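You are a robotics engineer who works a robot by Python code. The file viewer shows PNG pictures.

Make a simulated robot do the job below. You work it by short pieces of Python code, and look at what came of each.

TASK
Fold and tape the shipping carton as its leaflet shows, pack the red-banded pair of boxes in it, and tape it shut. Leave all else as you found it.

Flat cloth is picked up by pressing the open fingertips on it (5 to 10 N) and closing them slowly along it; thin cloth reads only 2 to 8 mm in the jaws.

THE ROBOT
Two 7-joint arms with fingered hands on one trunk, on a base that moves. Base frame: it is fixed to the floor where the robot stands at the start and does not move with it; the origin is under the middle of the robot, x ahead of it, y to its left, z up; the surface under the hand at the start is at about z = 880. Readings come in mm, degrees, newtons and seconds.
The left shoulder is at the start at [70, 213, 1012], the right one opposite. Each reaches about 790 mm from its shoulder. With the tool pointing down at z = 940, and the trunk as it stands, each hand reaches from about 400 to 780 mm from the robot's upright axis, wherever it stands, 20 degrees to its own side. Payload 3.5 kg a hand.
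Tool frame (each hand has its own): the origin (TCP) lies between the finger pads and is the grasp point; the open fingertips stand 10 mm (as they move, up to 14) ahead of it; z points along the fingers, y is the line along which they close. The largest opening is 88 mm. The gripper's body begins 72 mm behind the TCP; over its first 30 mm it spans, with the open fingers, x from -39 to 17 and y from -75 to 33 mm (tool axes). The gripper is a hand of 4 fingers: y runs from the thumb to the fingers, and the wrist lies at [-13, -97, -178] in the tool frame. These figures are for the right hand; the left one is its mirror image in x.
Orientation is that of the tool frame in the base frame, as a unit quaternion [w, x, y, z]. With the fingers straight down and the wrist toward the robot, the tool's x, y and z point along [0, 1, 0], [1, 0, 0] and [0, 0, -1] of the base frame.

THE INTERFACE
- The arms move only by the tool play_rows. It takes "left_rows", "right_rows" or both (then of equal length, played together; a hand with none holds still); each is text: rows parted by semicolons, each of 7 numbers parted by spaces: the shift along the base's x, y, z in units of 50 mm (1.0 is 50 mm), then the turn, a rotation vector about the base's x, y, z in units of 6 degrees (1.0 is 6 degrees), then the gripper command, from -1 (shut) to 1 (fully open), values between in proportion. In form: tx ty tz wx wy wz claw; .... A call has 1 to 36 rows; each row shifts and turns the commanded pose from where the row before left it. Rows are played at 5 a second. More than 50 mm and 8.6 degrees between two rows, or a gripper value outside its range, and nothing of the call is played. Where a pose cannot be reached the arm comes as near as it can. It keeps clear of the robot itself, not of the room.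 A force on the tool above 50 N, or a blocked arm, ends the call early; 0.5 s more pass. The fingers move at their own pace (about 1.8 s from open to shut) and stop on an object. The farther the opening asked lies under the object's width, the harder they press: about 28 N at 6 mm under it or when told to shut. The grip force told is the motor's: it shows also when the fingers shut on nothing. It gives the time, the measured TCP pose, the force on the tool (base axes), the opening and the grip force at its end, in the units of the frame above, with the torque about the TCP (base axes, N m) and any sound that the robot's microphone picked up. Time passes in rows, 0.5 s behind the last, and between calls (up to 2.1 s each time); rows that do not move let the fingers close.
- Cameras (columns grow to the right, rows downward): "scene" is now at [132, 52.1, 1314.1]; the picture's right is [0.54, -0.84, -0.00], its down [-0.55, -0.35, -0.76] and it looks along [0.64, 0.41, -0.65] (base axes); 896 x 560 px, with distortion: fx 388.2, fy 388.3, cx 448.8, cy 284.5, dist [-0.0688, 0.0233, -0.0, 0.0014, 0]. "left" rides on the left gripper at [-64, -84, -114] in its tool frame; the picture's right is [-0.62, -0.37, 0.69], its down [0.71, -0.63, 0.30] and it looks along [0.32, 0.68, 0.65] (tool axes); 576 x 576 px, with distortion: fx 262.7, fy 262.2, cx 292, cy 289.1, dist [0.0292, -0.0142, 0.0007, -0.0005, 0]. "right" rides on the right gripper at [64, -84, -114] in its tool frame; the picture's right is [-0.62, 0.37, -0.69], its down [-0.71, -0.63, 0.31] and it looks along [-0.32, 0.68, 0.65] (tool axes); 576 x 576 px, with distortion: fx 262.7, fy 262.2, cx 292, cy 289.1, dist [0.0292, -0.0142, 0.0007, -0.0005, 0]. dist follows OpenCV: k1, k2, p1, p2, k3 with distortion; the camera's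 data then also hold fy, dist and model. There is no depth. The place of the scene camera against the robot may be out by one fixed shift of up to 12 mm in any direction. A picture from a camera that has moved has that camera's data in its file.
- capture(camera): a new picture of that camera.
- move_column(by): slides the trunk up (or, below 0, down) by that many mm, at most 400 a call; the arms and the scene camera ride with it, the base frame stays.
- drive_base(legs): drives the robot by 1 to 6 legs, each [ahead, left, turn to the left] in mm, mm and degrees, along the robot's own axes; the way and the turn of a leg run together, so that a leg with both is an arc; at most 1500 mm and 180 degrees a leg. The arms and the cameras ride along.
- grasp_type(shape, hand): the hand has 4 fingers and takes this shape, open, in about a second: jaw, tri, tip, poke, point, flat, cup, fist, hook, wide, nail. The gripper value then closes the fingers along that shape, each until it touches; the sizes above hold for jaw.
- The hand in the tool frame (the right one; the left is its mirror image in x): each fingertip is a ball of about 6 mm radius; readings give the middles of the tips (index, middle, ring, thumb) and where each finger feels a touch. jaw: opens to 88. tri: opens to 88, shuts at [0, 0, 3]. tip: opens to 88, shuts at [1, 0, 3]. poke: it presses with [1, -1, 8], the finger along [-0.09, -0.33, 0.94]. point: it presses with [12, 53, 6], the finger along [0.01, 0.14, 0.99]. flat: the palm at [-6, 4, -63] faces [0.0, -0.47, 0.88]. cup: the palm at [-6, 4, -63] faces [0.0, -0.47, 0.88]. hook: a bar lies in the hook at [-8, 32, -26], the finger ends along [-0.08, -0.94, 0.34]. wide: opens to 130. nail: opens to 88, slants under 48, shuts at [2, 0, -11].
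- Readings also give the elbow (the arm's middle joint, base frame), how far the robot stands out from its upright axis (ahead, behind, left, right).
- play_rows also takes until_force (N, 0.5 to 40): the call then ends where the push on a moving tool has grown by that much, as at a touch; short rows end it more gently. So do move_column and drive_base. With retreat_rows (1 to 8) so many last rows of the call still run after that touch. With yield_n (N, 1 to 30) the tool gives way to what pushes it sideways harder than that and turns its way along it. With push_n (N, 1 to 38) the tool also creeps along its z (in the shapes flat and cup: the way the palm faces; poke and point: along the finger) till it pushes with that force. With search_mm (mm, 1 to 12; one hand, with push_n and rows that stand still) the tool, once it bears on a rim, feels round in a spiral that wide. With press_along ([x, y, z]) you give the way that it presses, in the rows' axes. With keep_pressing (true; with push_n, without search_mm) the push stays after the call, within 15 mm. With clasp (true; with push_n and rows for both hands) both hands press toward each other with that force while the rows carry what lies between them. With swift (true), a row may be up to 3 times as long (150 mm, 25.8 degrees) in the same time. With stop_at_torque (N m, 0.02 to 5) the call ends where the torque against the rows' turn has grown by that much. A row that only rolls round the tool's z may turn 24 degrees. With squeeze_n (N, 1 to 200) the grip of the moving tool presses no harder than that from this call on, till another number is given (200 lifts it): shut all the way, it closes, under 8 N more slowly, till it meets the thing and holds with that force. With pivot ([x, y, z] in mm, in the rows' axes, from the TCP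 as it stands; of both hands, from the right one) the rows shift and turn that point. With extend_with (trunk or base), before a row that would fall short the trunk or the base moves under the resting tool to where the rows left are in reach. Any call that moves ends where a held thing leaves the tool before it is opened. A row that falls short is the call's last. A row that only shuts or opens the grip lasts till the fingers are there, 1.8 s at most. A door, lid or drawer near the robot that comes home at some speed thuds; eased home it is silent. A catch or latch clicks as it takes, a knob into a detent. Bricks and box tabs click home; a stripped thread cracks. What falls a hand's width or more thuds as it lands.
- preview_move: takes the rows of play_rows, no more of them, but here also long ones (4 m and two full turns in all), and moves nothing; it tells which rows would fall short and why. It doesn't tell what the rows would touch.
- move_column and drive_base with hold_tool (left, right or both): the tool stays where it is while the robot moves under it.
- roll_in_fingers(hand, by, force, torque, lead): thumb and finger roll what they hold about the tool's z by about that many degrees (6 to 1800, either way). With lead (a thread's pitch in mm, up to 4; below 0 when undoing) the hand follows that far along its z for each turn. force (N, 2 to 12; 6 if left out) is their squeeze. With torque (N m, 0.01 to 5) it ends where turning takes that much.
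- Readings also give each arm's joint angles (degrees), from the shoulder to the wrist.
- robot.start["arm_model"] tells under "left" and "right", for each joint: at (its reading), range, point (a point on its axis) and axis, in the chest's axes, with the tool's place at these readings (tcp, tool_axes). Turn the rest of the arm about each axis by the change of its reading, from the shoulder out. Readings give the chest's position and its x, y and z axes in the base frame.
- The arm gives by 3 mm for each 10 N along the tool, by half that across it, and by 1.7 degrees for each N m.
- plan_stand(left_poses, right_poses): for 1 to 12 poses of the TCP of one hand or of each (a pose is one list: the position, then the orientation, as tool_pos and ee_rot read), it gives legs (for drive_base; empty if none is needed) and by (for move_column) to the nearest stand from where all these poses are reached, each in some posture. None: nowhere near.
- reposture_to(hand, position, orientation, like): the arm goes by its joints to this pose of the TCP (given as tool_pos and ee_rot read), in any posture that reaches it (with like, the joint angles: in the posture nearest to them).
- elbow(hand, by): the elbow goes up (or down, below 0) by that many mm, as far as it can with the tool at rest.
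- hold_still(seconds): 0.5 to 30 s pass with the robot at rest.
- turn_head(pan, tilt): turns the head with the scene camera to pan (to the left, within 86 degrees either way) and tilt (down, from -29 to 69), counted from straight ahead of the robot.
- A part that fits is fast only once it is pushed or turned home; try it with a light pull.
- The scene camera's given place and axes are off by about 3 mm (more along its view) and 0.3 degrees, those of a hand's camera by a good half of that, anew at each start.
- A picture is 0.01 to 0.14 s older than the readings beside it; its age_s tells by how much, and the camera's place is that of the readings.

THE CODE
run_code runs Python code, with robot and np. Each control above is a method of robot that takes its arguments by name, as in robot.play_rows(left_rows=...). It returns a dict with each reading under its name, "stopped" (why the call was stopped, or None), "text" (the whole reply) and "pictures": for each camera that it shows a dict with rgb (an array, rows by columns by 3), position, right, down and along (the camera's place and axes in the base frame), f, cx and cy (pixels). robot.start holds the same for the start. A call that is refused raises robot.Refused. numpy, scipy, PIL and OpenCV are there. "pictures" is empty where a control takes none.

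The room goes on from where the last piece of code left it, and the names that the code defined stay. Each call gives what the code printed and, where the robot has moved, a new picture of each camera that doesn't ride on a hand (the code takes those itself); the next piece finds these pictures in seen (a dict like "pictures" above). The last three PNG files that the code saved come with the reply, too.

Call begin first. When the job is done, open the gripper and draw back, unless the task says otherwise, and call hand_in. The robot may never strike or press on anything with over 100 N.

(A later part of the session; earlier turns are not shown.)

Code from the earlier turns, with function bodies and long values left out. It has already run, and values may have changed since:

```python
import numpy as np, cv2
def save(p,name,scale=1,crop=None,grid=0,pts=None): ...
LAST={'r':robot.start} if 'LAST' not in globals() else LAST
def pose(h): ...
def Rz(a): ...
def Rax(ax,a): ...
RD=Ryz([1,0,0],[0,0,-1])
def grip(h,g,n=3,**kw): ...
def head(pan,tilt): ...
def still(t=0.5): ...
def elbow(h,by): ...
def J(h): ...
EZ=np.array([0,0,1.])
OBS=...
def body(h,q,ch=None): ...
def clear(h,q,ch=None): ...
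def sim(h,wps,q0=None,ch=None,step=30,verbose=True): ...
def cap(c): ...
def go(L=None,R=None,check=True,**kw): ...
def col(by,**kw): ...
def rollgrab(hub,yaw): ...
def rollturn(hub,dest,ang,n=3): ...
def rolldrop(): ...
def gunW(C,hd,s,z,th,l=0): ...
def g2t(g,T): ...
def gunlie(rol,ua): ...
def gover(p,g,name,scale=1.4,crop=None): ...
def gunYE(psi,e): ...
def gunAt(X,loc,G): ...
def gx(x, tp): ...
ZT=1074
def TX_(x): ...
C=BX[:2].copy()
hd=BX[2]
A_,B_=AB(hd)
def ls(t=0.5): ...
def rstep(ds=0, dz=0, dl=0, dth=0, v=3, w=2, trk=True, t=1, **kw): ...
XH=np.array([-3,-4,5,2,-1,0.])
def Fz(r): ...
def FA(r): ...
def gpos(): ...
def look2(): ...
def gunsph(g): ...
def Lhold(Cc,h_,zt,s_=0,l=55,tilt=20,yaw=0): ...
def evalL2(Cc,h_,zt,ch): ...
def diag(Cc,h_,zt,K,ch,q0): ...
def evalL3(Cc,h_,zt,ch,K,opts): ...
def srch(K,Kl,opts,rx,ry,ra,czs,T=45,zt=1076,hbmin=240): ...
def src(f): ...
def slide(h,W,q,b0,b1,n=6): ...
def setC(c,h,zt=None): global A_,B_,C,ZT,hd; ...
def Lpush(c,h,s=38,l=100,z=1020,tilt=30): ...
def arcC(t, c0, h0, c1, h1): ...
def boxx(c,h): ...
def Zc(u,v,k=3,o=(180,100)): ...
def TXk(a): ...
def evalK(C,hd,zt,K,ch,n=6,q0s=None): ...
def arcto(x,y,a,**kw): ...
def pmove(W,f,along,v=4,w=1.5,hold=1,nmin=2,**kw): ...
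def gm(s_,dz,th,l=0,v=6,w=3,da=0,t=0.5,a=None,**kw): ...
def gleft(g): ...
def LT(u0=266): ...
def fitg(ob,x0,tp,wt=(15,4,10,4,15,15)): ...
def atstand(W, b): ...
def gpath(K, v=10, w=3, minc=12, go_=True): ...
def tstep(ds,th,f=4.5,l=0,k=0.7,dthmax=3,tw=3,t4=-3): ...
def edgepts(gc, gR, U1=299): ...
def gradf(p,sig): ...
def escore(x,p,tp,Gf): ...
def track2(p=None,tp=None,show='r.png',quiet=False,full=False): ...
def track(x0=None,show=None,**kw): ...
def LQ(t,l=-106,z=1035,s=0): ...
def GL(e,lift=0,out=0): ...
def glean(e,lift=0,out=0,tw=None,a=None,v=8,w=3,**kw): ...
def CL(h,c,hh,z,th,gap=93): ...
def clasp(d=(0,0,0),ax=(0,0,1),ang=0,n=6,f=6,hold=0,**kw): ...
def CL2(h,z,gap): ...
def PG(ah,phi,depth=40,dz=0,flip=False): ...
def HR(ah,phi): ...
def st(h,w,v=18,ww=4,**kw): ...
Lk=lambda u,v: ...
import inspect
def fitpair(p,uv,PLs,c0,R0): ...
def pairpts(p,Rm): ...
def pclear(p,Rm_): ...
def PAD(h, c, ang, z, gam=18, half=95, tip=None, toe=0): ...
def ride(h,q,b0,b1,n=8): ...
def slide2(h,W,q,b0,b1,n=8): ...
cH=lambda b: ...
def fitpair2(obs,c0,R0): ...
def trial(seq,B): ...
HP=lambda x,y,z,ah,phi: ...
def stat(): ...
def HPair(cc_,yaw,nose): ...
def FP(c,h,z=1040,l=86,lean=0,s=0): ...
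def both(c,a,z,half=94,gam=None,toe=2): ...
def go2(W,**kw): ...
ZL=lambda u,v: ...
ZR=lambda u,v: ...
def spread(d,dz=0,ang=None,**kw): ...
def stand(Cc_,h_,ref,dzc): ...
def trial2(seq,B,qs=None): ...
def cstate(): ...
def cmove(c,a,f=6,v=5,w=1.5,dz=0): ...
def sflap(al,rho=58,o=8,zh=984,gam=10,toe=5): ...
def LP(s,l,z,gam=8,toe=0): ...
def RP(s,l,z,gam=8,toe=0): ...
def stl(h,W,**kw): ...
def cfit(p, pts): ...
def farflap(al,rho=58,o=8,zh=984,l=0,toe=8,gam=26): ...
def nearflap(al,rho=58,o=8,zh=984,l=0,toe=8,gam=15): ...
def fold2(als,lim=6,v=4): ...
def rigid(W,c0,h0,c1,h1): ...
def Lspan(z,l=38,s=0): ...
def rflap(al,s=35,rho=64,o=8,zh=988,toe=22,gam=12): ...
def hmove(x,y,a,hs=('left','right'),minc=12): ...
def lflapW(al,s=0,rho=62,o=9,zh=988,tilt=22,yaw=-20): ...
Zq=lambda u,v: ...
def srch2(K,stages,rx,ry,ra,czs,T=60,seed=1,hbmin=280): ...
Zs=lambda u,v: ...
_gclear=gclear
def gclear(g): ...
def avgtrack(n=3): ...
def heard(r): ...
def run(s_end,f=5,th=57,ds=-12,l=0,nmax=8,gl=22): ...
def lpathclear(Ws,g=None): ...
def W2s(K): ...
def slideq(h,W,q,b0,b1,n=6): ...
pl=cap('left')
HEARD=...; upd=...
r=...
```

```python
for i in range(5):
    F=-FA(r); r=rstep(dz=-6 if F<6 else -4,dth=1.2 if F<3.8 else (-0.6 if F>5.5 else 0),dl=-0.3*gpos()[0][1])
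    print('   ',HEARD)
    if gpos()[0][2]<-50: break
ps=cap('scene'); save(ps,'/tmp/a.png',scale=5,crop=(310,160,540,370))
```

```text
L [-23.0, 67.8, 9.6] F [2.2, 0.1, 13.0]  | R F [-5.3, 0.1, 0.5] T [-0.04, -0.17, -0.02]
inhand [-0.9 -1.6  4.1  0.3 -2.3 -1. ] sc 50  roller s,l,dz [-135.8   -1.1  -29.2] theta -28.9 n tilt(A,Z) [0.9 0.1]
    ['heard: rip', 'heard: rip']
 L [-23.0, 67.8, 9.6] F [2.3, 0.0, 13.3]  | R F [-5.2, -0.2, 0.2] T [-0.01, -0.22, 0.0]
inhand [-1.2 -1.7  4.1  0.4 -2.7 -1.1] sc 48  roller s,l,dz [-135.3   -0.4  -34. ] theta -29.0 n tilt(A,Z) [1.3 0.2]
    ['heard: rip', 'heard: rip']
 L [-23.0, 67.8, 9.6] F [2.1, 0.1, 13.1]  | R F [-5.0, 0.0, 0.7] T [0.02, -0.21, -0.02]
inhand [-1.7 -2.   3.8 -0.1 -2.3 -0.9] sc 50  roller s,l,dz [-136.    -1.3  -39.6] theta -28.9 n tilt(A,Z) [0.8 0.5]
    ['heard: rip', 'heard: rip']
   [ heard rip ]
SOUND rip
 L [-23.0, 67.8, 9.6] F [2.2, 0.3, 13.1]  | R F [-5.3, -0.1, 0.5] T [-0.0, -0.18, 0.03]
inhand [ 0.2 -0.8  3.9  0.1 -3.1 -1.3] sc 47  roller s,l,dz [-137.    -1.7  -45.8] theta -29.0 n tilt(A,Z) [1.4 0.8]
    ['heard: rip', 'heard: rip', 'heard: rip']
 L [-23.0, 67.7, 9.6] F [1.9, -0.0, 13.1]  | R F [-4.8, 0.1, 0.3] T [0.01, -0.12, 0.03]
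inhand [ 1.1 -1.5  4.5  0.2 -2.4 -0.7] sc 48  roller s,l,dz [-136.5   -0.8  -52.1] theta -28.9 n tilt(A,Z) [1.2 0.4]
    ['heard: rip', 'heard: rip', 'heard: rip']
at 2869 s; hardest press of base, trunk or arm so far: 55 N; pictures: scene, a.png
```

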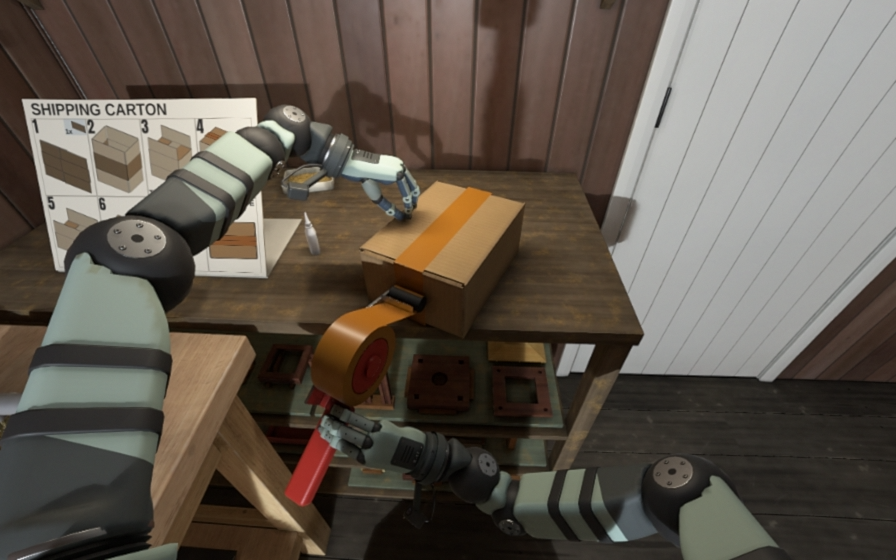

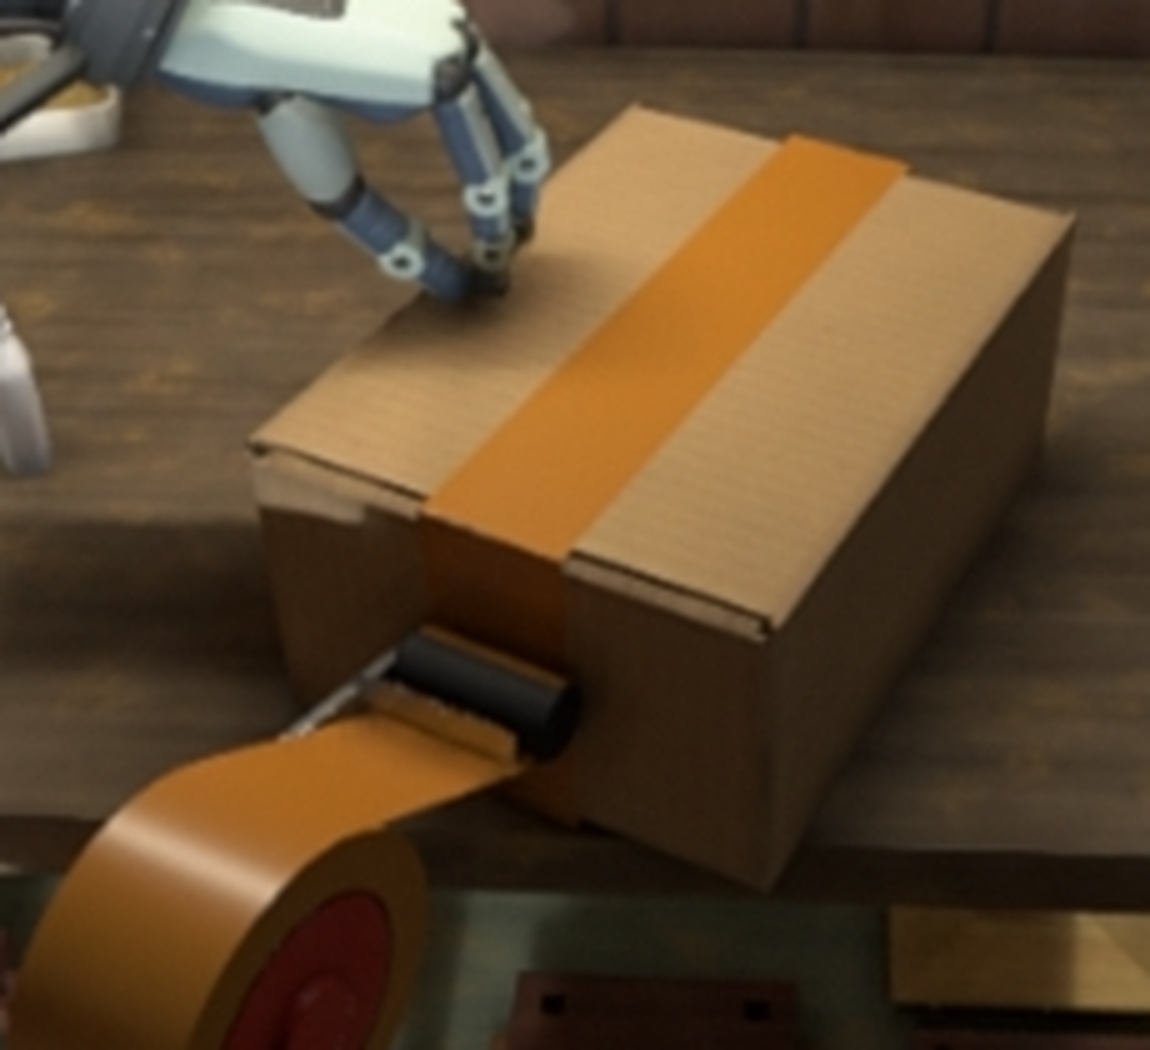

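```python
HEARD.clear()
for i in range(4):
    r=rstep(dth=-2.5)
    if -FA(r)<2.2: break
for i in range(9):
    F=-FA(r); r=rstep(dz=8,dth=-0.8 if F>2.3 else (0.8 if F<0.9 else 0),dl=-0.3*gpos()[0][1],v=4)
    if gpos()[0][2]>-6: break
print(HEARD)
ps=cap('scene'); save(ps,'/tmp/a.png',scale=5,crop=(310,160,540,370))
```

```text
L [-22.9, 67.7, 9.6] F [2.3, -0.0, 13.2]  | R F [-3.9, -0.1, 0.4] T [0.02, -0.1, 0.05]
inhand [ 0.  -2.1  3.8  0.  -3.   1.7] sc 50  roller s,l,dz [-136.1   -3.   -55.6] theta -28.2 n tilt(A,Z) [1.4 0.9]
 L [-22.9, 67.7, 9.6] F [1.9, 0.1, 13.4]  | R F [-4.8, 0.1, -0.2] T [0.03, 0.03, -0.01]
inhand [-0.5 -1.1  4.8  0.  -3.3  4.6] sc 51  roller s,l,dz [-136.    -0.1  -54.6] theta -28.2 n tilt(A,Z) [1.7 0.7]
 L [-22.8, 67.8, 9.6] F [1.7, 0.2, 13.6]  | R F [-2.8, 0.1, -0.3] T [0.0, 0.09, 0.05]
inhand [ 0.8 -1.   3.4 -0.2 -2.9  5.7] sc 52  roller s,l,dz [-136.4   -2.   -52.4] theta -29.3 n tilt(A,Z) [1.2 1.3]
 L [-22.8, 67.8, 9.7] F [1.4, -0.1, 13.3]  | R F [-0.5, -0.1, 0.3] T [0.0, 0.18, -0.02]
inhand [ 0.5 -1.5  2.   0.4 -5.4 10. ] sc 49  roller s,l,dz [-137.2  -11.1  -56.1] theta -27.8 n tilt(A,Z) [3.6 1.7]
 L [-22.9, 67.8, 9.6] F [1.3, -0.5, 13.6]  | R F [-1.5, -0.2, -0.1] T [0.02, 0.16, 0.02]
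inhand [ 0.9  0.5  3.4  0.1 -4.   8.1] sc 55  roller s,l,dz [-138.8   -2.   -42.4] theta -29.1 n tilt(A,Z) [2.2 1.2]
 L [-22.9, 67.7, 9.6] F [1.0, -0.4, 13.7]  | R F [-0.5, -0.1, 0.1] T [0.0, 0.17, -0.02]
inhand [ 1.5  0.7  2.3  0.2 -3.   7.8] sc 56  roller s,l,dz [-138.9   -0.1  -34.9] theta -29.4 n tilt(A,Z) [1.5 0.5]
 L [-22.9, 67.7, 9.7] F [1.1, -0.2, 13.5]  | R F [-2.0, -0.0, -0.2] T [0.02, 0.16, -0.02]
inhand [ 1.7 -0.3  2.9  0.3 -3.1  6.8] sc 56  roller s,l,dz [-137.6   -0.2  -24.5] theta -29.8 n tilt(A,Z) [1.5 0.8]
 L [-22.9, 67.7, 9.7] F [0.8, -0.2, 13.6]  | R F [-0.1, 0.3, -0.1] T [-0.02, 0.23, 0.02]
inhand [ 1.7 -1.2  4.7  0.5 -3.7  8.3] sc 56  roller s,l,dz [-138.9   -0.8  -24.9] theta -27.9 n tilt(A,Z) [2.7 0.9]
 L [-23.0, 67.7, 9.7] F [1.3, -0.3, 13.3]  | R F [-2.7, 0.2, -0.5] T [-0.03, 0.08, -0.01]
inhand [ 0.1 -1.1  4.3  0.2 -3.6  6.4] sc 56  roller s,l,dz [-136.8    0.8  -11.5] theta -29.2 n tilt(A,Z) [1.6 0.9]
   [ heard snap ]
SOUND snap
 L [-22.8, 67.8, 9.7] F [0.9, 0.2, 13.8]  | R F [-0.5, -0.1, 0.1] T [0.01, 0.21, 0.01]
inhand [-0.5 -0.2  3.1 -0.1 -3.6  7.6] sc 57  roller s,l,dz [-136.5   -0.6   -4.1] theta -28.8 n tilt(A,Z) [2.1 1.2]
['heard: snap']
at 2888 s; hardest press of base, trunk or arm so far: 55 N; pictures: scene, a.png
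```

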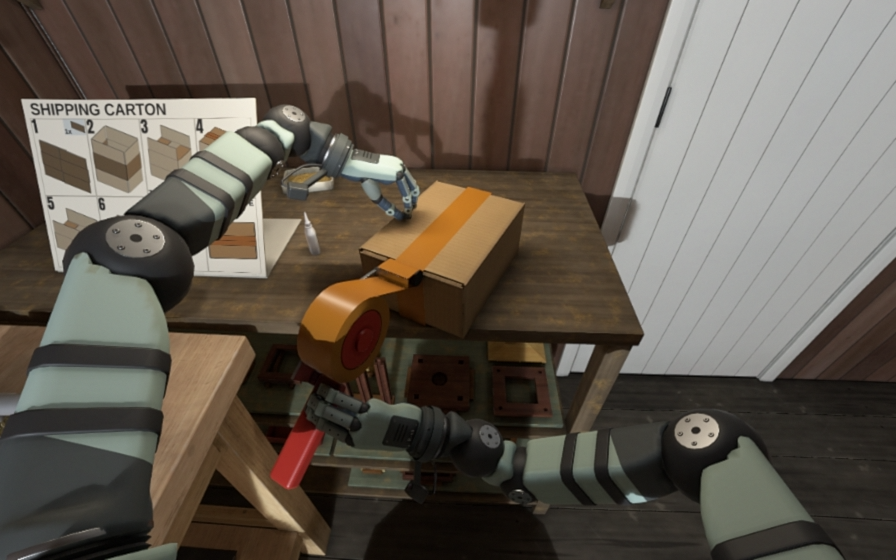

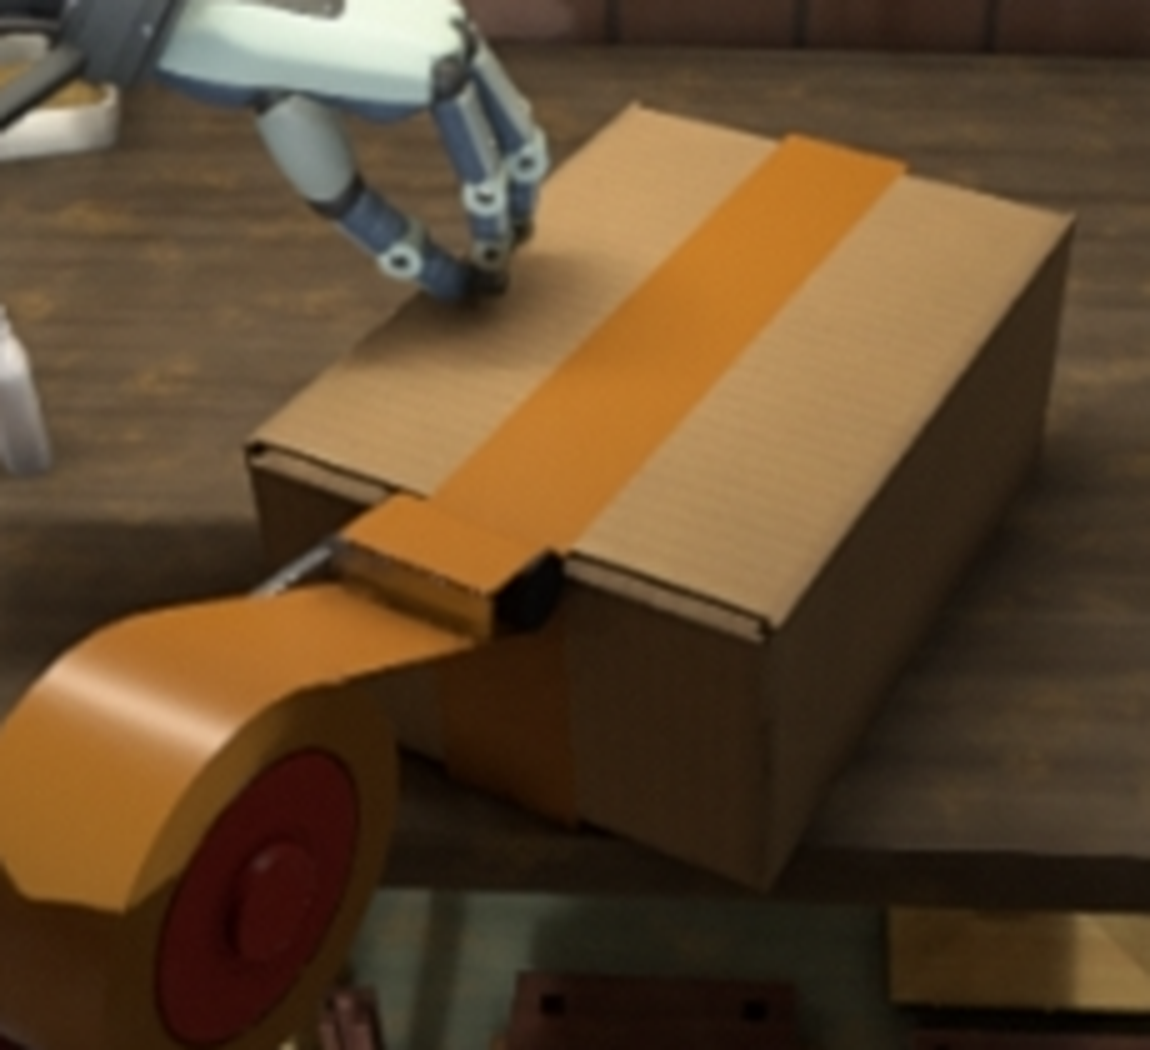

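```python
HEARD.clear()
for k in [(-133,4,-27),(-127,9,-25),(-118,11,-19),(-108,11,-10)]:
    r=gm(*k,l=0,a=6,v=4,w=2)
WL=pose('left'); W1=(WL[0]+EZ*25+B_*10,WL[1]); W2=(WL[0]+EZ*110+B_*70-A_*40,Rax(A_,15)@WL[1])
q,*_=sim('left',[W1,W2]); 
for th in (0,13,28,42,60):
    G_,rg=gunsph(gunW(C,hd,-105,ZT+11,th)); X,rr=body('left',q); print(th,round((np.linalg.norm(X[:,None]-G_[None],axis=2)-rr[:,None]-rg[None]).min()))
print(HEARD)
```

```text
L [-22.8, 67.7, 9.7] F [0.5, -0.1, 13.8]  | R F [-0.2, -0.1, 0.3] T [-0.0, 0.16, -0.04]
inhand [ 0.5 -0.7  4.   0.1 -3.8  6.5] sc 57  roller s,l,dz [-131.4   -0.2    3. ] theta -26.4 n tilt(A,Z) [0.5 0.1]
   J [81, 0, 50, 90, -68, -15, -131] [163.8, -165.0, 976.8]
 L [-22.9, 67.6, 9.8] F [1.4, -0.7, 14.0]  | R F [-0.4, -0.1, 1.1] T [-0.0, 0.06, -0.02]
inhand [-0.1 -0.6  5.1  0.2 -4.1  6.9] sc 57  roller s,l,dz [-127.5   -0.3    6. ] theta -24.1 n tilt(A,Z) [0.3 0.1]
   J [82, 1, 51, 91, -68, -14, -129] [163.8, -166.4, 981.0]
 L [-22.8, 67.5, 9.8] F [1.3, -0.7, 13.4]  | R F [-0.0, -0.2, 0.8] T [-0.01, 0.06, -0.01]
inhand [-0.3 -0.6  5.3  0.2 -4.2  6.3] sc 56  roller s,l,dz [-117.3    1.5    9.2] theta -18.6 n tilt(A,Z) [-0.1 -0.1]
   J [82, 3, 54, 94, -66, -12, -125] [163.8, -177.9, 984.6]
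 L [-24.2, 68.0, 11.1] F [1.4, -0.6, 14.1]  | R F [-0.2, -0.1, 1.2] T [-0.0, 0.06, -0.03]
inhand [-0.7 -0.9  3.6  0.4 -3.3  5.4] sc 58  roller s,l,dz [-105.2    1.5    9.8] theta -10.3 n tilt(A,Z) [-1.  -0.2]
   J [82, 4, 58, 98, -66, -7, -119] [162.7, -182.2, 985.4]
 sim left: err 7 margin 2 q [116, 21, 38, 4, 0, -103, -84] elb [ 191.  328. 1141.] {}
0 13
13 -26
28 -6
42 33
60 72
[]
at 2896 s; hardest press of base, trunk or arm so far: 55 N; pictures: scene
```

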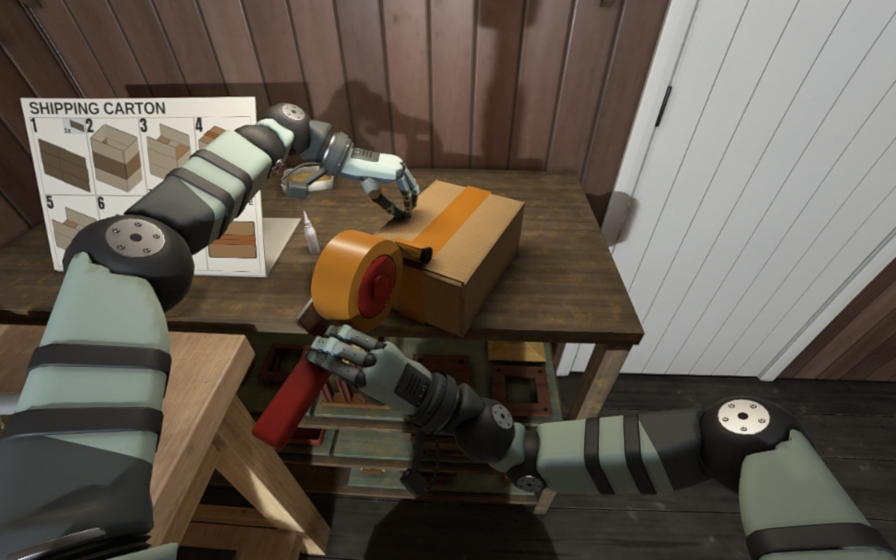

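```python
for tgt,Rt in [((400,330,1130),Rz(15)@Rax(A_,15)@WL[1]),((370,380,1160),Rz(30)@Rax(A_,18)@WL[1]),((430,270,1130),Rax(A_,15)@WL[1]),((330,360,1180),Rz(30)@Rax(A_,18)@WL[1])]:
    W2=(np.array(tgt,float),Rt); q,*_=sim('left',[W1,W2]); out=[]
    for th in (-10,0,13,28,42,60):
        G_,rg=gunsph(gunW(C,hd,-105,ZT+11,th)); X,rr=body('left',q); out.append(round((np.linalg.norm(X[:,None]-G_[None],axis=2)-rr[:,None]-rg[None]).min()))
    print('    ',out)
print(WL[0],np.round(J('left')),LAST['r']['left_elbow'])
```

```text
sim left: err 0 margin 11 q [159, 37, 13, 68, 4, -69, -76] elb [  48.  427. 1254.] {}
     [144, 115, 105, 99, 91, 90]
 sim left: err 0 margin 2 q [168, 39, 19, 69, 41, -62, -93] elb [  14.  435. 1266.] {}
     [158, 129, 120, 143, 121, 131]
 sim left: err 0 margin 27 q [142, 32, 27, 51, -5, -81, -75] elb [ 112.  392. 1228.] {}
     [116, 85, 65, 72, 61, 49]
 sim left: err 0 margin 2 q [168, 43, 39, 70, 71, -54, -107] elb [   8.  448. 1258.] {}
     [159, 131, 123, 130, 108, 99]
[ 493.   223.3 1002.6] [113.  32.  48.  40.  -6. -75. -78.] [181.3, 381.1, 1125.0]
at 2896 s; hardest press of base, trunk or arm so far: 55 N; pictures: none, as the robot has not moved
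```

```python
stl('left',[W1,(np.array([425,280,1125.]),Rz(5)@Rax(A_,15)@WL[1])],v=14)
HEARD.clear()
for k in [(-105,11,3),(-103,11,18),(-100,11.5,34),(-98,12,50),(-95,14,66)]:
    r=gm(*k,l=0,a=6 if k[2]<60 else 7,v=7,w=2.5); print('   gleft',gleft(gx(XH,pose('right'))))
print(HEARD)
```

```text
left tips [[-104, 89, 1112], [-94, 98, 1116], [-83, 105, 1119], [-109, 105, 1112]] F(A,B,z) [-0.1  0.1  0.2] [148, 34, 22, 61, -1, -73, -76] {} None
 L [-105.6, 98.8, 124.3] F [-0.1, 0.0, 0.3]  | R F [-0.1, -0.3, 1.7] T [-0.03, -0.02, 0.02]
inhand [ 0.1 -1.4  3.   0.4 -2.3  4.9] sc 54  roller s,l,dz [-104.2    1.4   12.4] theta 1.9 n tilt(A,Z) [-0.8  0. ]
   J [84, 5, 63, 105, -65, 5, -114] [163.4, -185.5, 995.2]
   gleft 91
 L [-105.6, 98.8, 124.3] F [-0.0, -0.2, 0.1]  | R F [0.2, -0.3, 1.5] T [-0.02, 0.08, -0.01]
inhand [ 1.5 -2.8  4.1  0.6 -3.7  5.8] sc 53  roller s,l,dz [-105.2   -3.    11.5] theta 18.1 n tilt(A,Z) [ 1.2 -0.5]
   J [86, 6, 71, 109, -62, 19, -104] [168.5, -189.8, 1014.0]
   gleft 78
 L [-105.3, 99.1, 123.2] F [-0.0, -0.3, 0.0]  | R F [0.4, -0.2, 1.4] T [-0.01, 0.01, 0.01]
inhand [ 0.6 -1.8  5.4  0.3 -3.8  5.7] sc 54  roller s,l,dz [-99.4  -0.6  12.3] theta 33.5 n tilt(A,Z) [0.2 0.3]
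   J [89, 8, 80, 109, -54, 30, -86] [165.9, -203.0, 1029.4]
   gleft 62
 L [-105.5, 99.0, 123.3] F [-0.3, -0.2, 0.4]  | R F [-0.4, -0.1, 3.2] T [-0.02, -0.05, -0.03]
inhand [ 1.2 -1.9  6.3  0.2 -4.7  5.4] sc 50  roller s,l,dz [-95.6  -1.   12.5] theta 49.3 n tilt(A,Z) [ 0.8 -0.7]
   J [93, 11, 88, 107, -38, 40, -61] [163.2, -213.0, 1052.7]
   gleft 49
   [ heard rip ]
 L [-106.1, 98.9, 124.3] F [0.2, -0.0, -0.3]  | R F [-0.5, 0.2, 3.9] T [-0.02, 0.05, -0.02]
inhand [-0.6 -2.2  5.6  0.1 -5.3  7.1] sc 43  roller s,l,dz [-94.   -3.8  11.5] theta 66.1 n tilt(A,Z) [ 0.3 -0.6]
   J [92, 13, 100, 101, -16, 41, -37] [160.9, -227.0, 1049.8]
   gleft 50
['heard: rip']
at 2913 s; hardest press of base, trunk or arm so far: 55 N; pictures: scene
```

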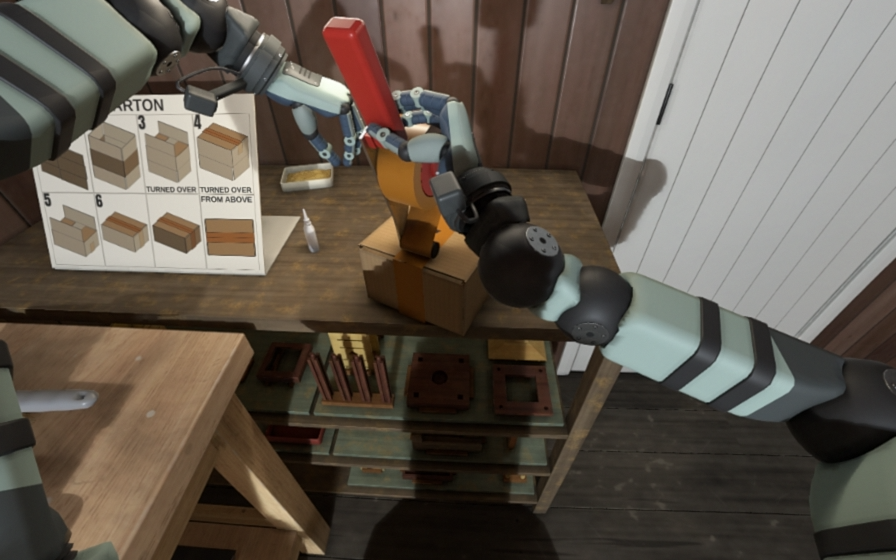

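```python
HEARD.clear()
r=gm(-94,30,68,a=7,v=5); r=gm(-94,60,74,a=7,v=6); 
if not HEARD: r=gm(-94,90,80,a=6,v=6)
print(HEARD); ps=cap('scene'); save(ps,'/tmp/a.png',scale=5,crop=(310,140,540,350))
```

```text
L [-105.3, 99.6, 124.9] F [0.0, 0.0, -0.0]  | R F [-0.2, 0.0, -0.0] T [-0.06, 0.16, 0.01]
inhand [ 2.2 -2.2  3.9  0.3 -4.7 13.9] sc 48  roller s,l,dz [-119.7    0.3   28.4] theta 75.3 n tilt(A,Z) [-0.4  0.5]
   J [94, 13, 103, 100, -10, 42, -32] [162.0, -224.1, 1063.0]
 L [-105.3, 99.6, 124.8] F [0.4, -0.3, -0.2]  | R F [0.2, 0.1, -0.3] T [-0.05, 0.16, 0.02]
inhand [-1.1 -1.8  4.7  0.2 -3.7  8.9] sc 48  roller s,l,dz [-99.    5.3  56.2] theta 75.5 n tilt(A,Z) [-0.7  1. ]
   J [97, 11, 110, 93, 4, 39, -21] [160.7, -217.1, 1082.9]
 L [-105.2, 99.7, 124.8] F [0.4, -0.2, -0.2]  | R F [0.1, 0.0, 0.3] T [-0.01, 0.11, 0.01]
inhand [-0.3 -1.3  3.8  0.2 -3.8  7.8] sc 45  roller s,l,dz [-100.6   -1.1   92. ] theta 82.0 n tilt(A,Z) [-0.2 -0.3]
   J [101, 8, 119, 85, 21, 37, -10] [158.2, -203.6, 1107.5]
[]
at 2920 s; hardest press of base, trunk or arm so far: 55 N; pictures: scene, a.png
```

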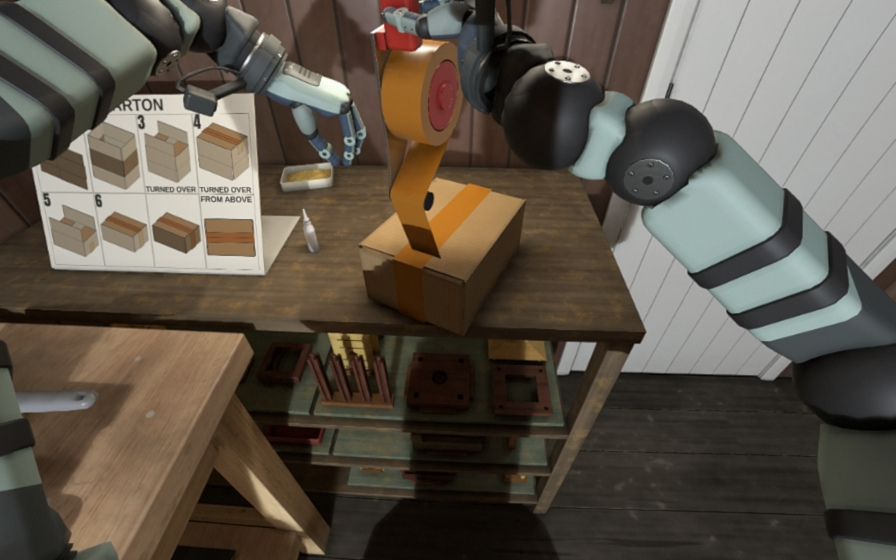

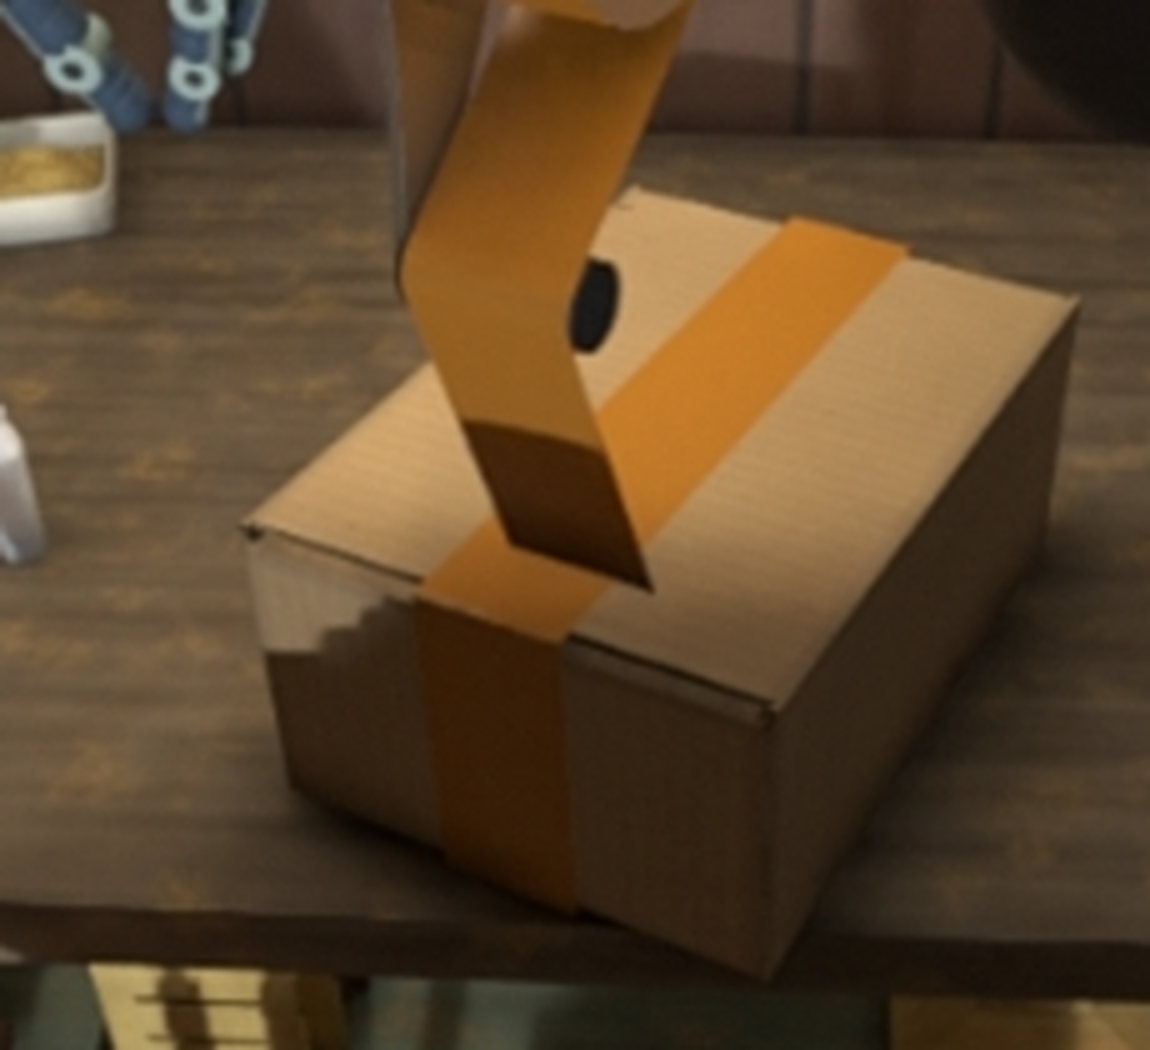

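```python
for k in [(-90,110,86),(-80,130,90),(-60,140,90)]:
    r=gm(*k,l=-5,a=6,v=5)
    if HEARD: break
print(HEARD); ps=cap('scene'); save(ps,'/tmp/a.png',scale=5,crop=(310,140,540,350))
```

```text
[ heard snap ]
 L [-105.2, 99.6, 124.8] F [-0.0, 0.1, 0.1]  | R F [-0.1, -0.1, -0.0] T [0.02, 0.1, 0.0]
inhand [-0.6 -2.5  6.3  0.3 -3.1  7.7] sc 46  roller s,l,dz [-95.1  -1.3 110.5] theta 87.6 n tilt(A,Z) [0. 1.]
   J [103, 6, 122, 77, 28, 33, -5] [154.6, -192.9, 1121.1]
['heard: snap']
at 2922 s; hardest press of base, trunk or arm so far: 55 N; pictures: scene, a.png
```

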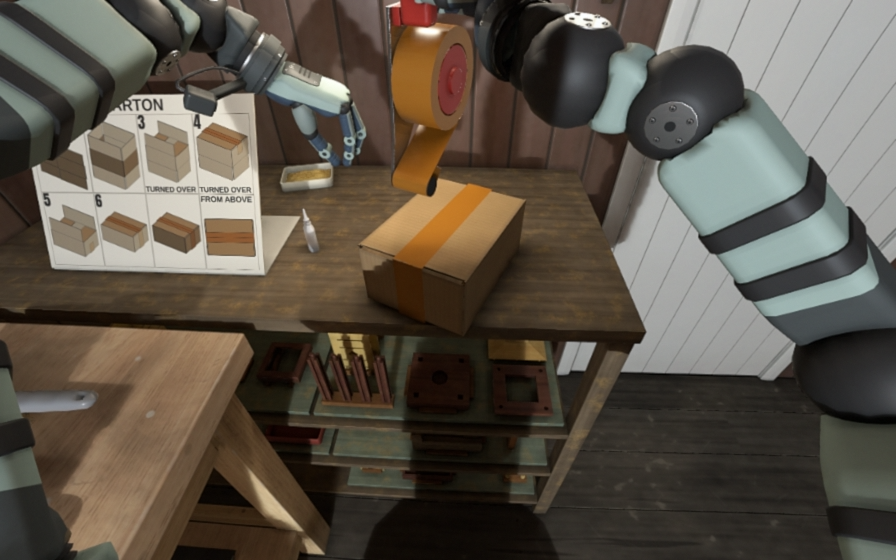

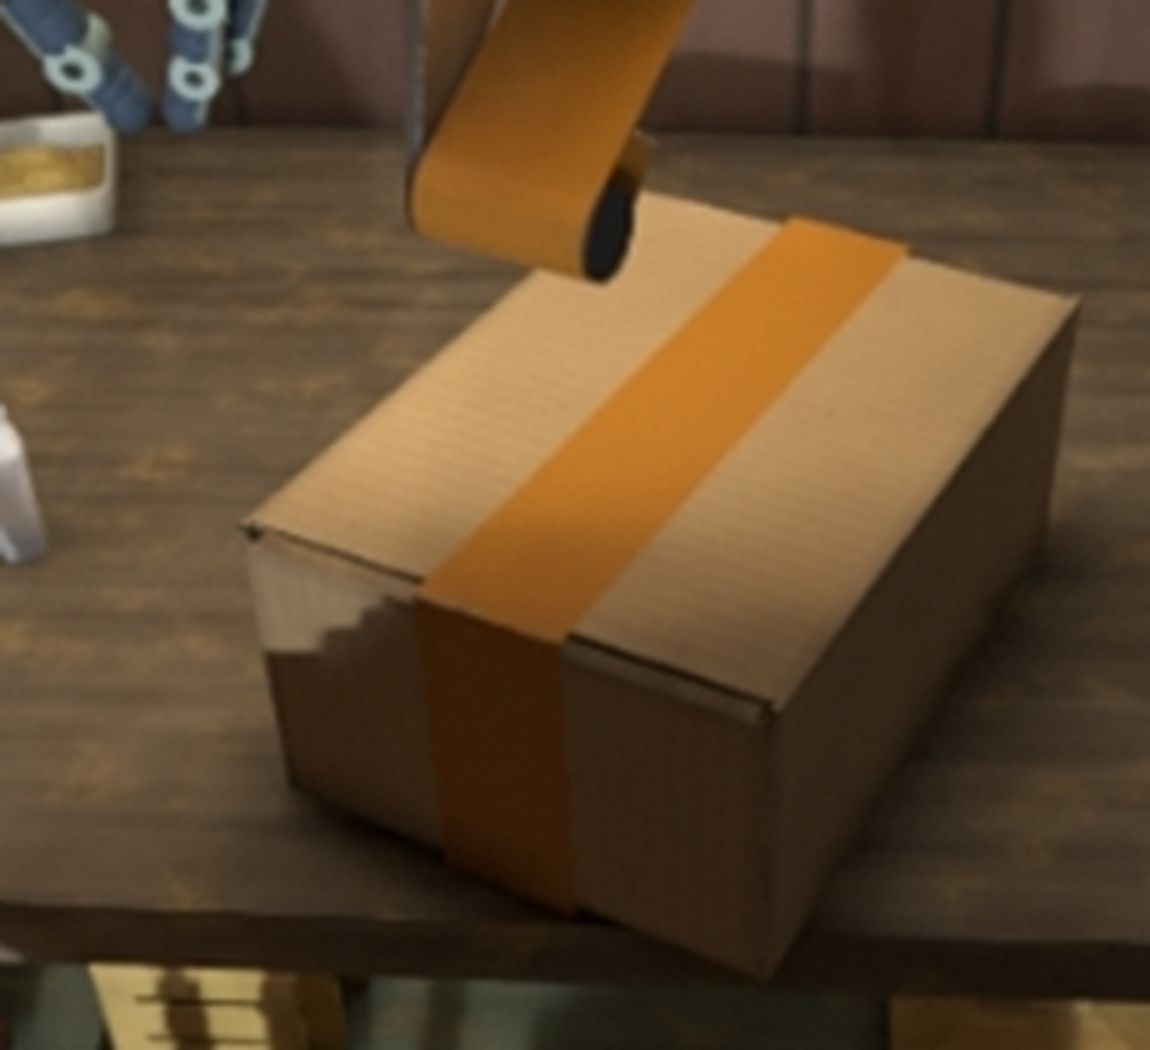

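```python
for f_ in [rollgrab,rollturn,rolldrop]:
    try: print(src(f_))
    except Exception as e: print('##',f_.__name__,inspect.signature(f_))
gclear=_gclear
OBS['carton']=(np.r_[C,880],[A_,B_,EZ],(-122,-87,0),(122,87,112))
x=np.array(XH,float); x[4]=-3
Gs=[gunW(C,hd,-60,ZT+90,92,-130),gunAt((480,-80,985),(0,0,0),gunYE(85,90))]
Wg1=[g2t(g,TX_(x)) for g in Gs]; q,*_=sim('right',Wg1); print([{k:round(v) for k,v in gclear(g).items() if v<90} for g in Gs])
B0=tuple(LAST['r']['robot x, y, heading'])+(LAST['r']['chest position'][2],); B1=(-80,-50,10,1125)
q=slide2('right',Wg1[-1],q,B0,B1); print(ride('left',J('left'),B0,B1))
G2=gunAt((600,-150,950),(0,0,0),gunYE(98,90)); q,*_=sim('right',[g2t(G2,TX_(x))],q,cH(B1)); B2=(45,-150,22,1125)
q=slide2('right',g2t(G2,TX_(x)),q,B1,B2); print(ride('left',J('left'),B1,B2))
q,*_=sim('right',[g2t(GL(90,100,12),TX_(x))]+[g2t(GL(e),TX_(x)) for e in (90,60,30,0)],q,cH(B2))
```

```text
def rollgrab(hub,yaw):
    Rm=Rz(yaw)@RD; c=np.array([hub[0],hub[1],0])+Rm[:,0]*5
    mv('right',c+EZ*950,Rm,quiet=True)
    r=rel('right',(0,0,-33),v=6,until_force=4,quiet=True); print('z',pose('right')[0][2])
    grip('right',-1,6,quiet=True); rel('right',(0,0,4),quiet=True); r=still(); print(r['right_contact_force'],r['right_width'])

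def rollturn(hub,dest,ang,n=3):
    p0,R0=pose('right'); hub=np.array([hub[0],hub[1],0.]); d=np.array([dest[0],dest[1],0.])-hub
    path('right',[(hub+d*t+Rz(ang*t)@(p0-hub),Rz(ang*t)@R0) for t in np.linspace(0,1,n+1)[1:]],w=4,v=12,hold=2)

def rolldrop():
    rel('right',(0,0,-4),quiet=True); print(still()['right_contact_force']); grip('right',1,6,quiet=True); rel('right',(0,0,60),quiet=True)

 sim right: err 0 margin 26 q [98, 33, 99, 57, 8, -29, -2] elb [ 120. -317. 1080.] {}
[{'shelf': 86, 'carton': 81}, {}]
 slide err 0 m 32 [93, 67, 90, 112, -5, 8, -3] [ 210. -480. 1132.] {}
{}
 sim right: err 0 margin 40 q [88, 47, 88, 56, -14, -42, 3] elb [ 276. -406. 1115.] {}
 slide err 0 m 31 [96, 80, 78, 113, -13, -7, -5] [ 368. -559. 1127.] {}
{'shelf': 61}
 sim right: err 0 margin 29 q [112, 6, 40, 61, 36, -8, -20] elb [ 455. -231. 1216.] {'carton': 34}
at 2922 s; hardest press of base, trunk or arm so far: 55 N; pictures: none, as the robot has not moved
```

```python
r=go(R=Wg1,v=12,w=3,quiet=True); r=ls(); g=track(show=None); print(np.round(g[0]))
r=col(82,hold_tool='right'); r=arcto(-80,-50,10,hold_tool='right')
r=go(R=[g2t(G2,TX_(np.r_[XH[:4],-3,XH[5]]))],v=12,w=3,quiet=True)
r=arcto(45,-150,22,hold_tool='right'); head(-10,42); g=track(show=None); print(np.round(g[0]),np.round(J('right')),LAST['r']['chest position'])
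```

```text
L [-105.1, 99.1, 124.9] F [-0.1, -0.1, -0.2]  | R F [-0.0, -0.1, 0.0] T [-0.02, 0.07, 0.02]
inhand [-0.8 -1.7  3.8  0.4 -3.9 12.2] sc 53 [462. -81. 986.]
   > right_touch: [[4.2, 10.6, 2.9], [-8.8, 7.4, 2.5], [-21.5, 6.0, -2.2], [-1.1, -13.0, 2.1]]
   > hardest press of base, trunk or arm so far: 55 N
   > stops so far: 4, the hardest at 51 N
chest [-168.8, 63.5, 1115.7] [-683.0, 157.0]
base [-81.0, -52.5, 10.0] None
base [44.1, -151.4, 22.5] None
inhand [-2.1 -2.7  4.6  0.6 -3.5 11.3] sc 58 [ 604. -143.  946.] [ 58.  79. 122. 113.  -7.  -7. -12.] [48.4, -150.1, 1114.1]
at 2943 s; hardest press of base, trunk or arm so far: 55 N; pictures: scene
```

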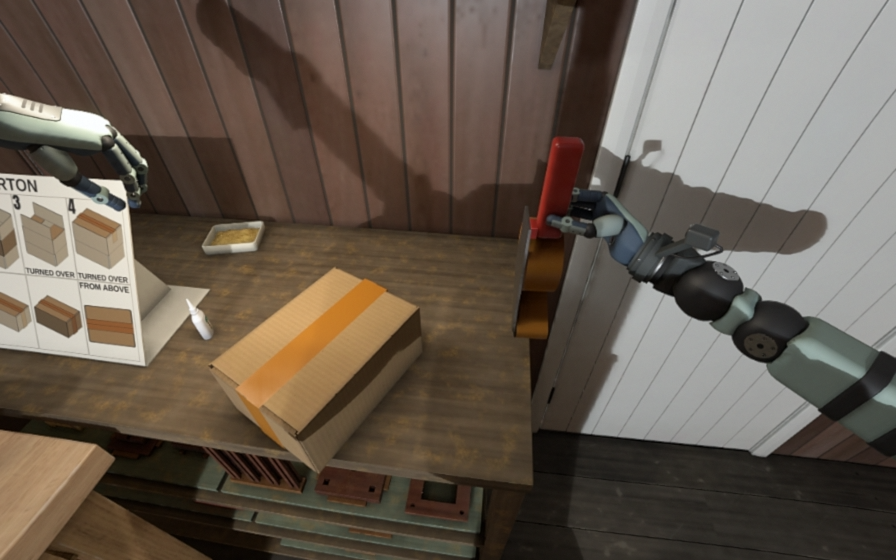

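```python
g=glean(90,110,14,v=10); r=elbow('right',130)
x=np.array(XH,float); q,*_=sim('right',[g2t(GL(90,0,12),TX_(x))]+[g2t(GL(e),TX_(x)) for e in (80,60,30,0)])
g=glean(90,0,12,v=10); g=glean(78,0,4,v=6,w=2); g=glean(62,0,0,v=6,w=2)
```

```text
inhand [-3.7 -2.7  5.   0.8 -3.  11.6] sc 55  e 89.7 roller [ 732. -184.  930.] F [0.31, 0.03, -4.35] T [0.02, 0.03, -0.01] None
   > right_touch: [[3.9, 10.2, 3.0], [-8.9, 7.6, 3.5], [-23.2, 4.8, -1.7], [-0.7, -12.7, 1.3]]
   > right hand out of reach, approached as far as the arm can: row 1
   > hardest press of base, trunk or arm so far: 55 N
   > stops so far: 4, the hardest at 51 N
elbow [460.6, -441.5, 1158.2]
 R pos [ 762.5 -182.4 1131.1] y [0.96, 0.19, 0.2] z [-0.2, 0.98, 0.06] F [0.2, -0.1, -4.3] T [-0.05, 0.07, 0.0] w 12.7 g 21.0 J [111, 49, 24, 56, -65, -17, 36]
 sim right: err 0 margin 15 q [122, -5, 8, 69, 6, -15, 4] elb [ 426. -190. 1243.] {'carton': 31}
inhand [-3.  -3.3  6.   0.4 -2.8 10.8] sc 58  e 89.4 roller [ 731. -181.  821.] F [-0.29, -0.07, -4.3] T [-0.02, 0.08, -0.02] None
inhand [-3.8 -3.4  6.   0.4 -2.2 10.7] sc 57  e 78.4 roller [ 734. -183.  830.] F [-0.02, -0.5, -3.72] T [-0.01, 0.1, 0.02] None
inhand [-3.2 -3.3  3.3 -0.4 -1.9 10.6] sc 61  e 62.3 roller [ 733. -196.  845.] F [0.26, -0.86, -4.06] T [-0.01, 0.08, -0.03] None
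at 2959 s; hardest press of base, trunk or arm so far: 55 N; pictures: scene
```

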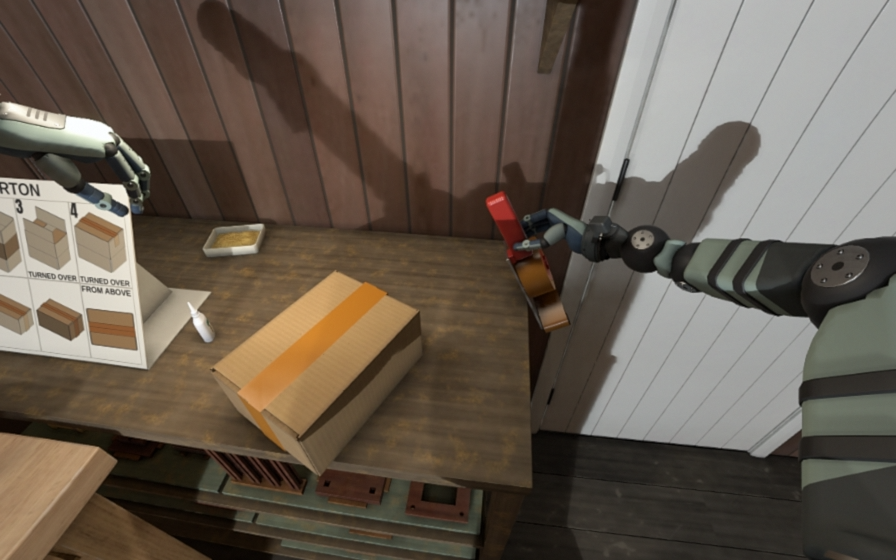

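```python
for e in (46,30,16,6): g=glean(e,v=6,w=2,tw=-2)
print(np.round(J('right')),{k:round(v) for k,v in clear('right',J('right')).items() if v<70})
```

```text
inhand [-2.9 -3.6  4.7  0.8 -4.  11.5] sc 61  e 44.1 roller [ 737. -205.  864.] F [-0.09, -1.1, -2.29] T [-0.04, 0.09, -0.05] None
inhand [-1.9 -4.1  4.9  0.4 -3.3  9.9] sc 62  e 28.7 roller [ 740. -208.  877.] F [-0.4, -0.86, -1.62] T [-0.04, 0.03, -0.02] None
inhand [-4.6 -3.9  5.1  0.4 -1.2  8.6] sc 62  e 16.7 roller [ 742. -205.  892.] F [0.01, -0.81, -1.99] T [0.02, 0.08, -0.01] None
inhand [-3.4 -4.9  4.6  0.6 -1.8  8.1] sc 58  e 6.1 roller [ 739. -199.  903.] F [0.02, 0.06, -1.39] T [0.0, 0.05, 0.0] None
[123.  -7.   0.  71.  -4. -13.  14.] {'carton': 51}
at 2971 s; hardest press of base, trunk or arm so far: 55 N; pictures: scene
```

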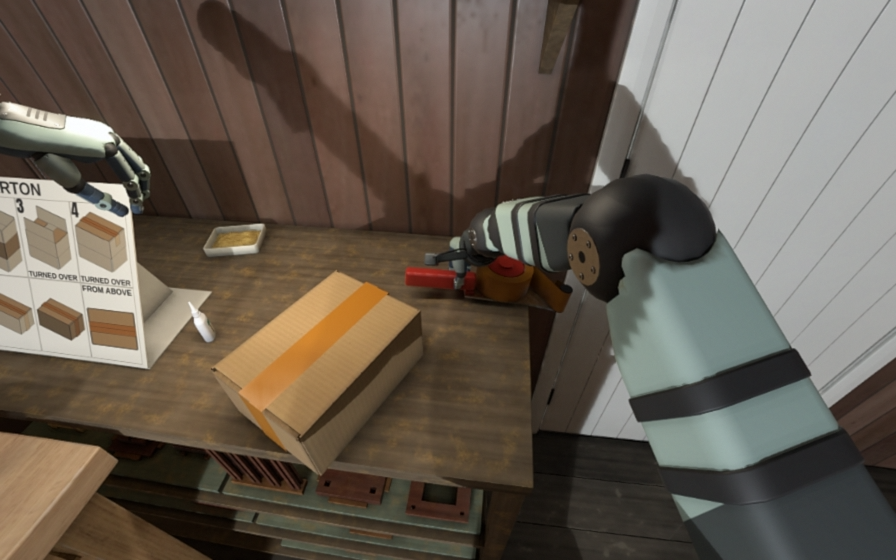

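```python
g=glean(1.5,v=4,w=1.5,tw=-1); g=glean(0,-1,v=3,w=1,tw=0)
r=grip('right',0.4,n=6); p0,R0=pose('right'); stl('right',[(p0+EZ*85,R0)],v=12)
pr=cap('right'); gl=gunlie(g[0][:2],np.degrees(np.arctan2(g[1][1,0],g[1][0,0]))); gover(pr,gl,'/tmp/b.png',scale=1.5); print(gl[0],gl[1][:,0],gl[0]+gl[1]@np.array([105,57.6,0]),RD)
```

```text
inhand [-1.6 -3.5  3.4  0.2 -0.1  7.3] sc 60  e 2.6 roller [ 740. -199.  907.] F [0.15, 0.24, -1.88] T [0.02, 0.06, 0.06] None
inhand [-2.8 -3.9  4.8 -0.   0.   6.6] sc 61  e 0.1 roller [ 738. -200.  907.] F [0.03, -0.31, -1.9] T [0.06, 0.0, 0.02] None
   > left_mean force: [-0.09, 0.0, 0.02]
   > right_mean force: [0.24, -0.05, -0.46]
   > hardest press of base, trunk or arm so far: 55 N
   > stops so far: 4, the hardest at 51 N
 R pos [723.1   1.8 910.9] y [0.94, 0.33, 0.0] z [0.0, 0.0, -1.0] F [-0.2, 0.2, -1.0] T [0.03, -0.02, 0.03] w 63.0 g 0.0 J [121, -13, -1, 68, 2, -16, 15]
   right tips [[291, -38, 992], [300, -50, 991], [311, -59, 996], [237, -88, 992]] F(A,B,z) [-0.2  0.1  0.1] [130, -12, 0, 68, 1, -26, 14] {} None
[ 737.5 -200.4  910. ] [-0.2  1.   0. ] [770.4 -85.3 910. ] [[-0.  1.  0.]
 [ 1.  0.  0.]
 [ 0.  0. -1.]]
at 2979 s; hardest press of base, trunk or arm so far: 55 N; pictures: scene, b.png
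```

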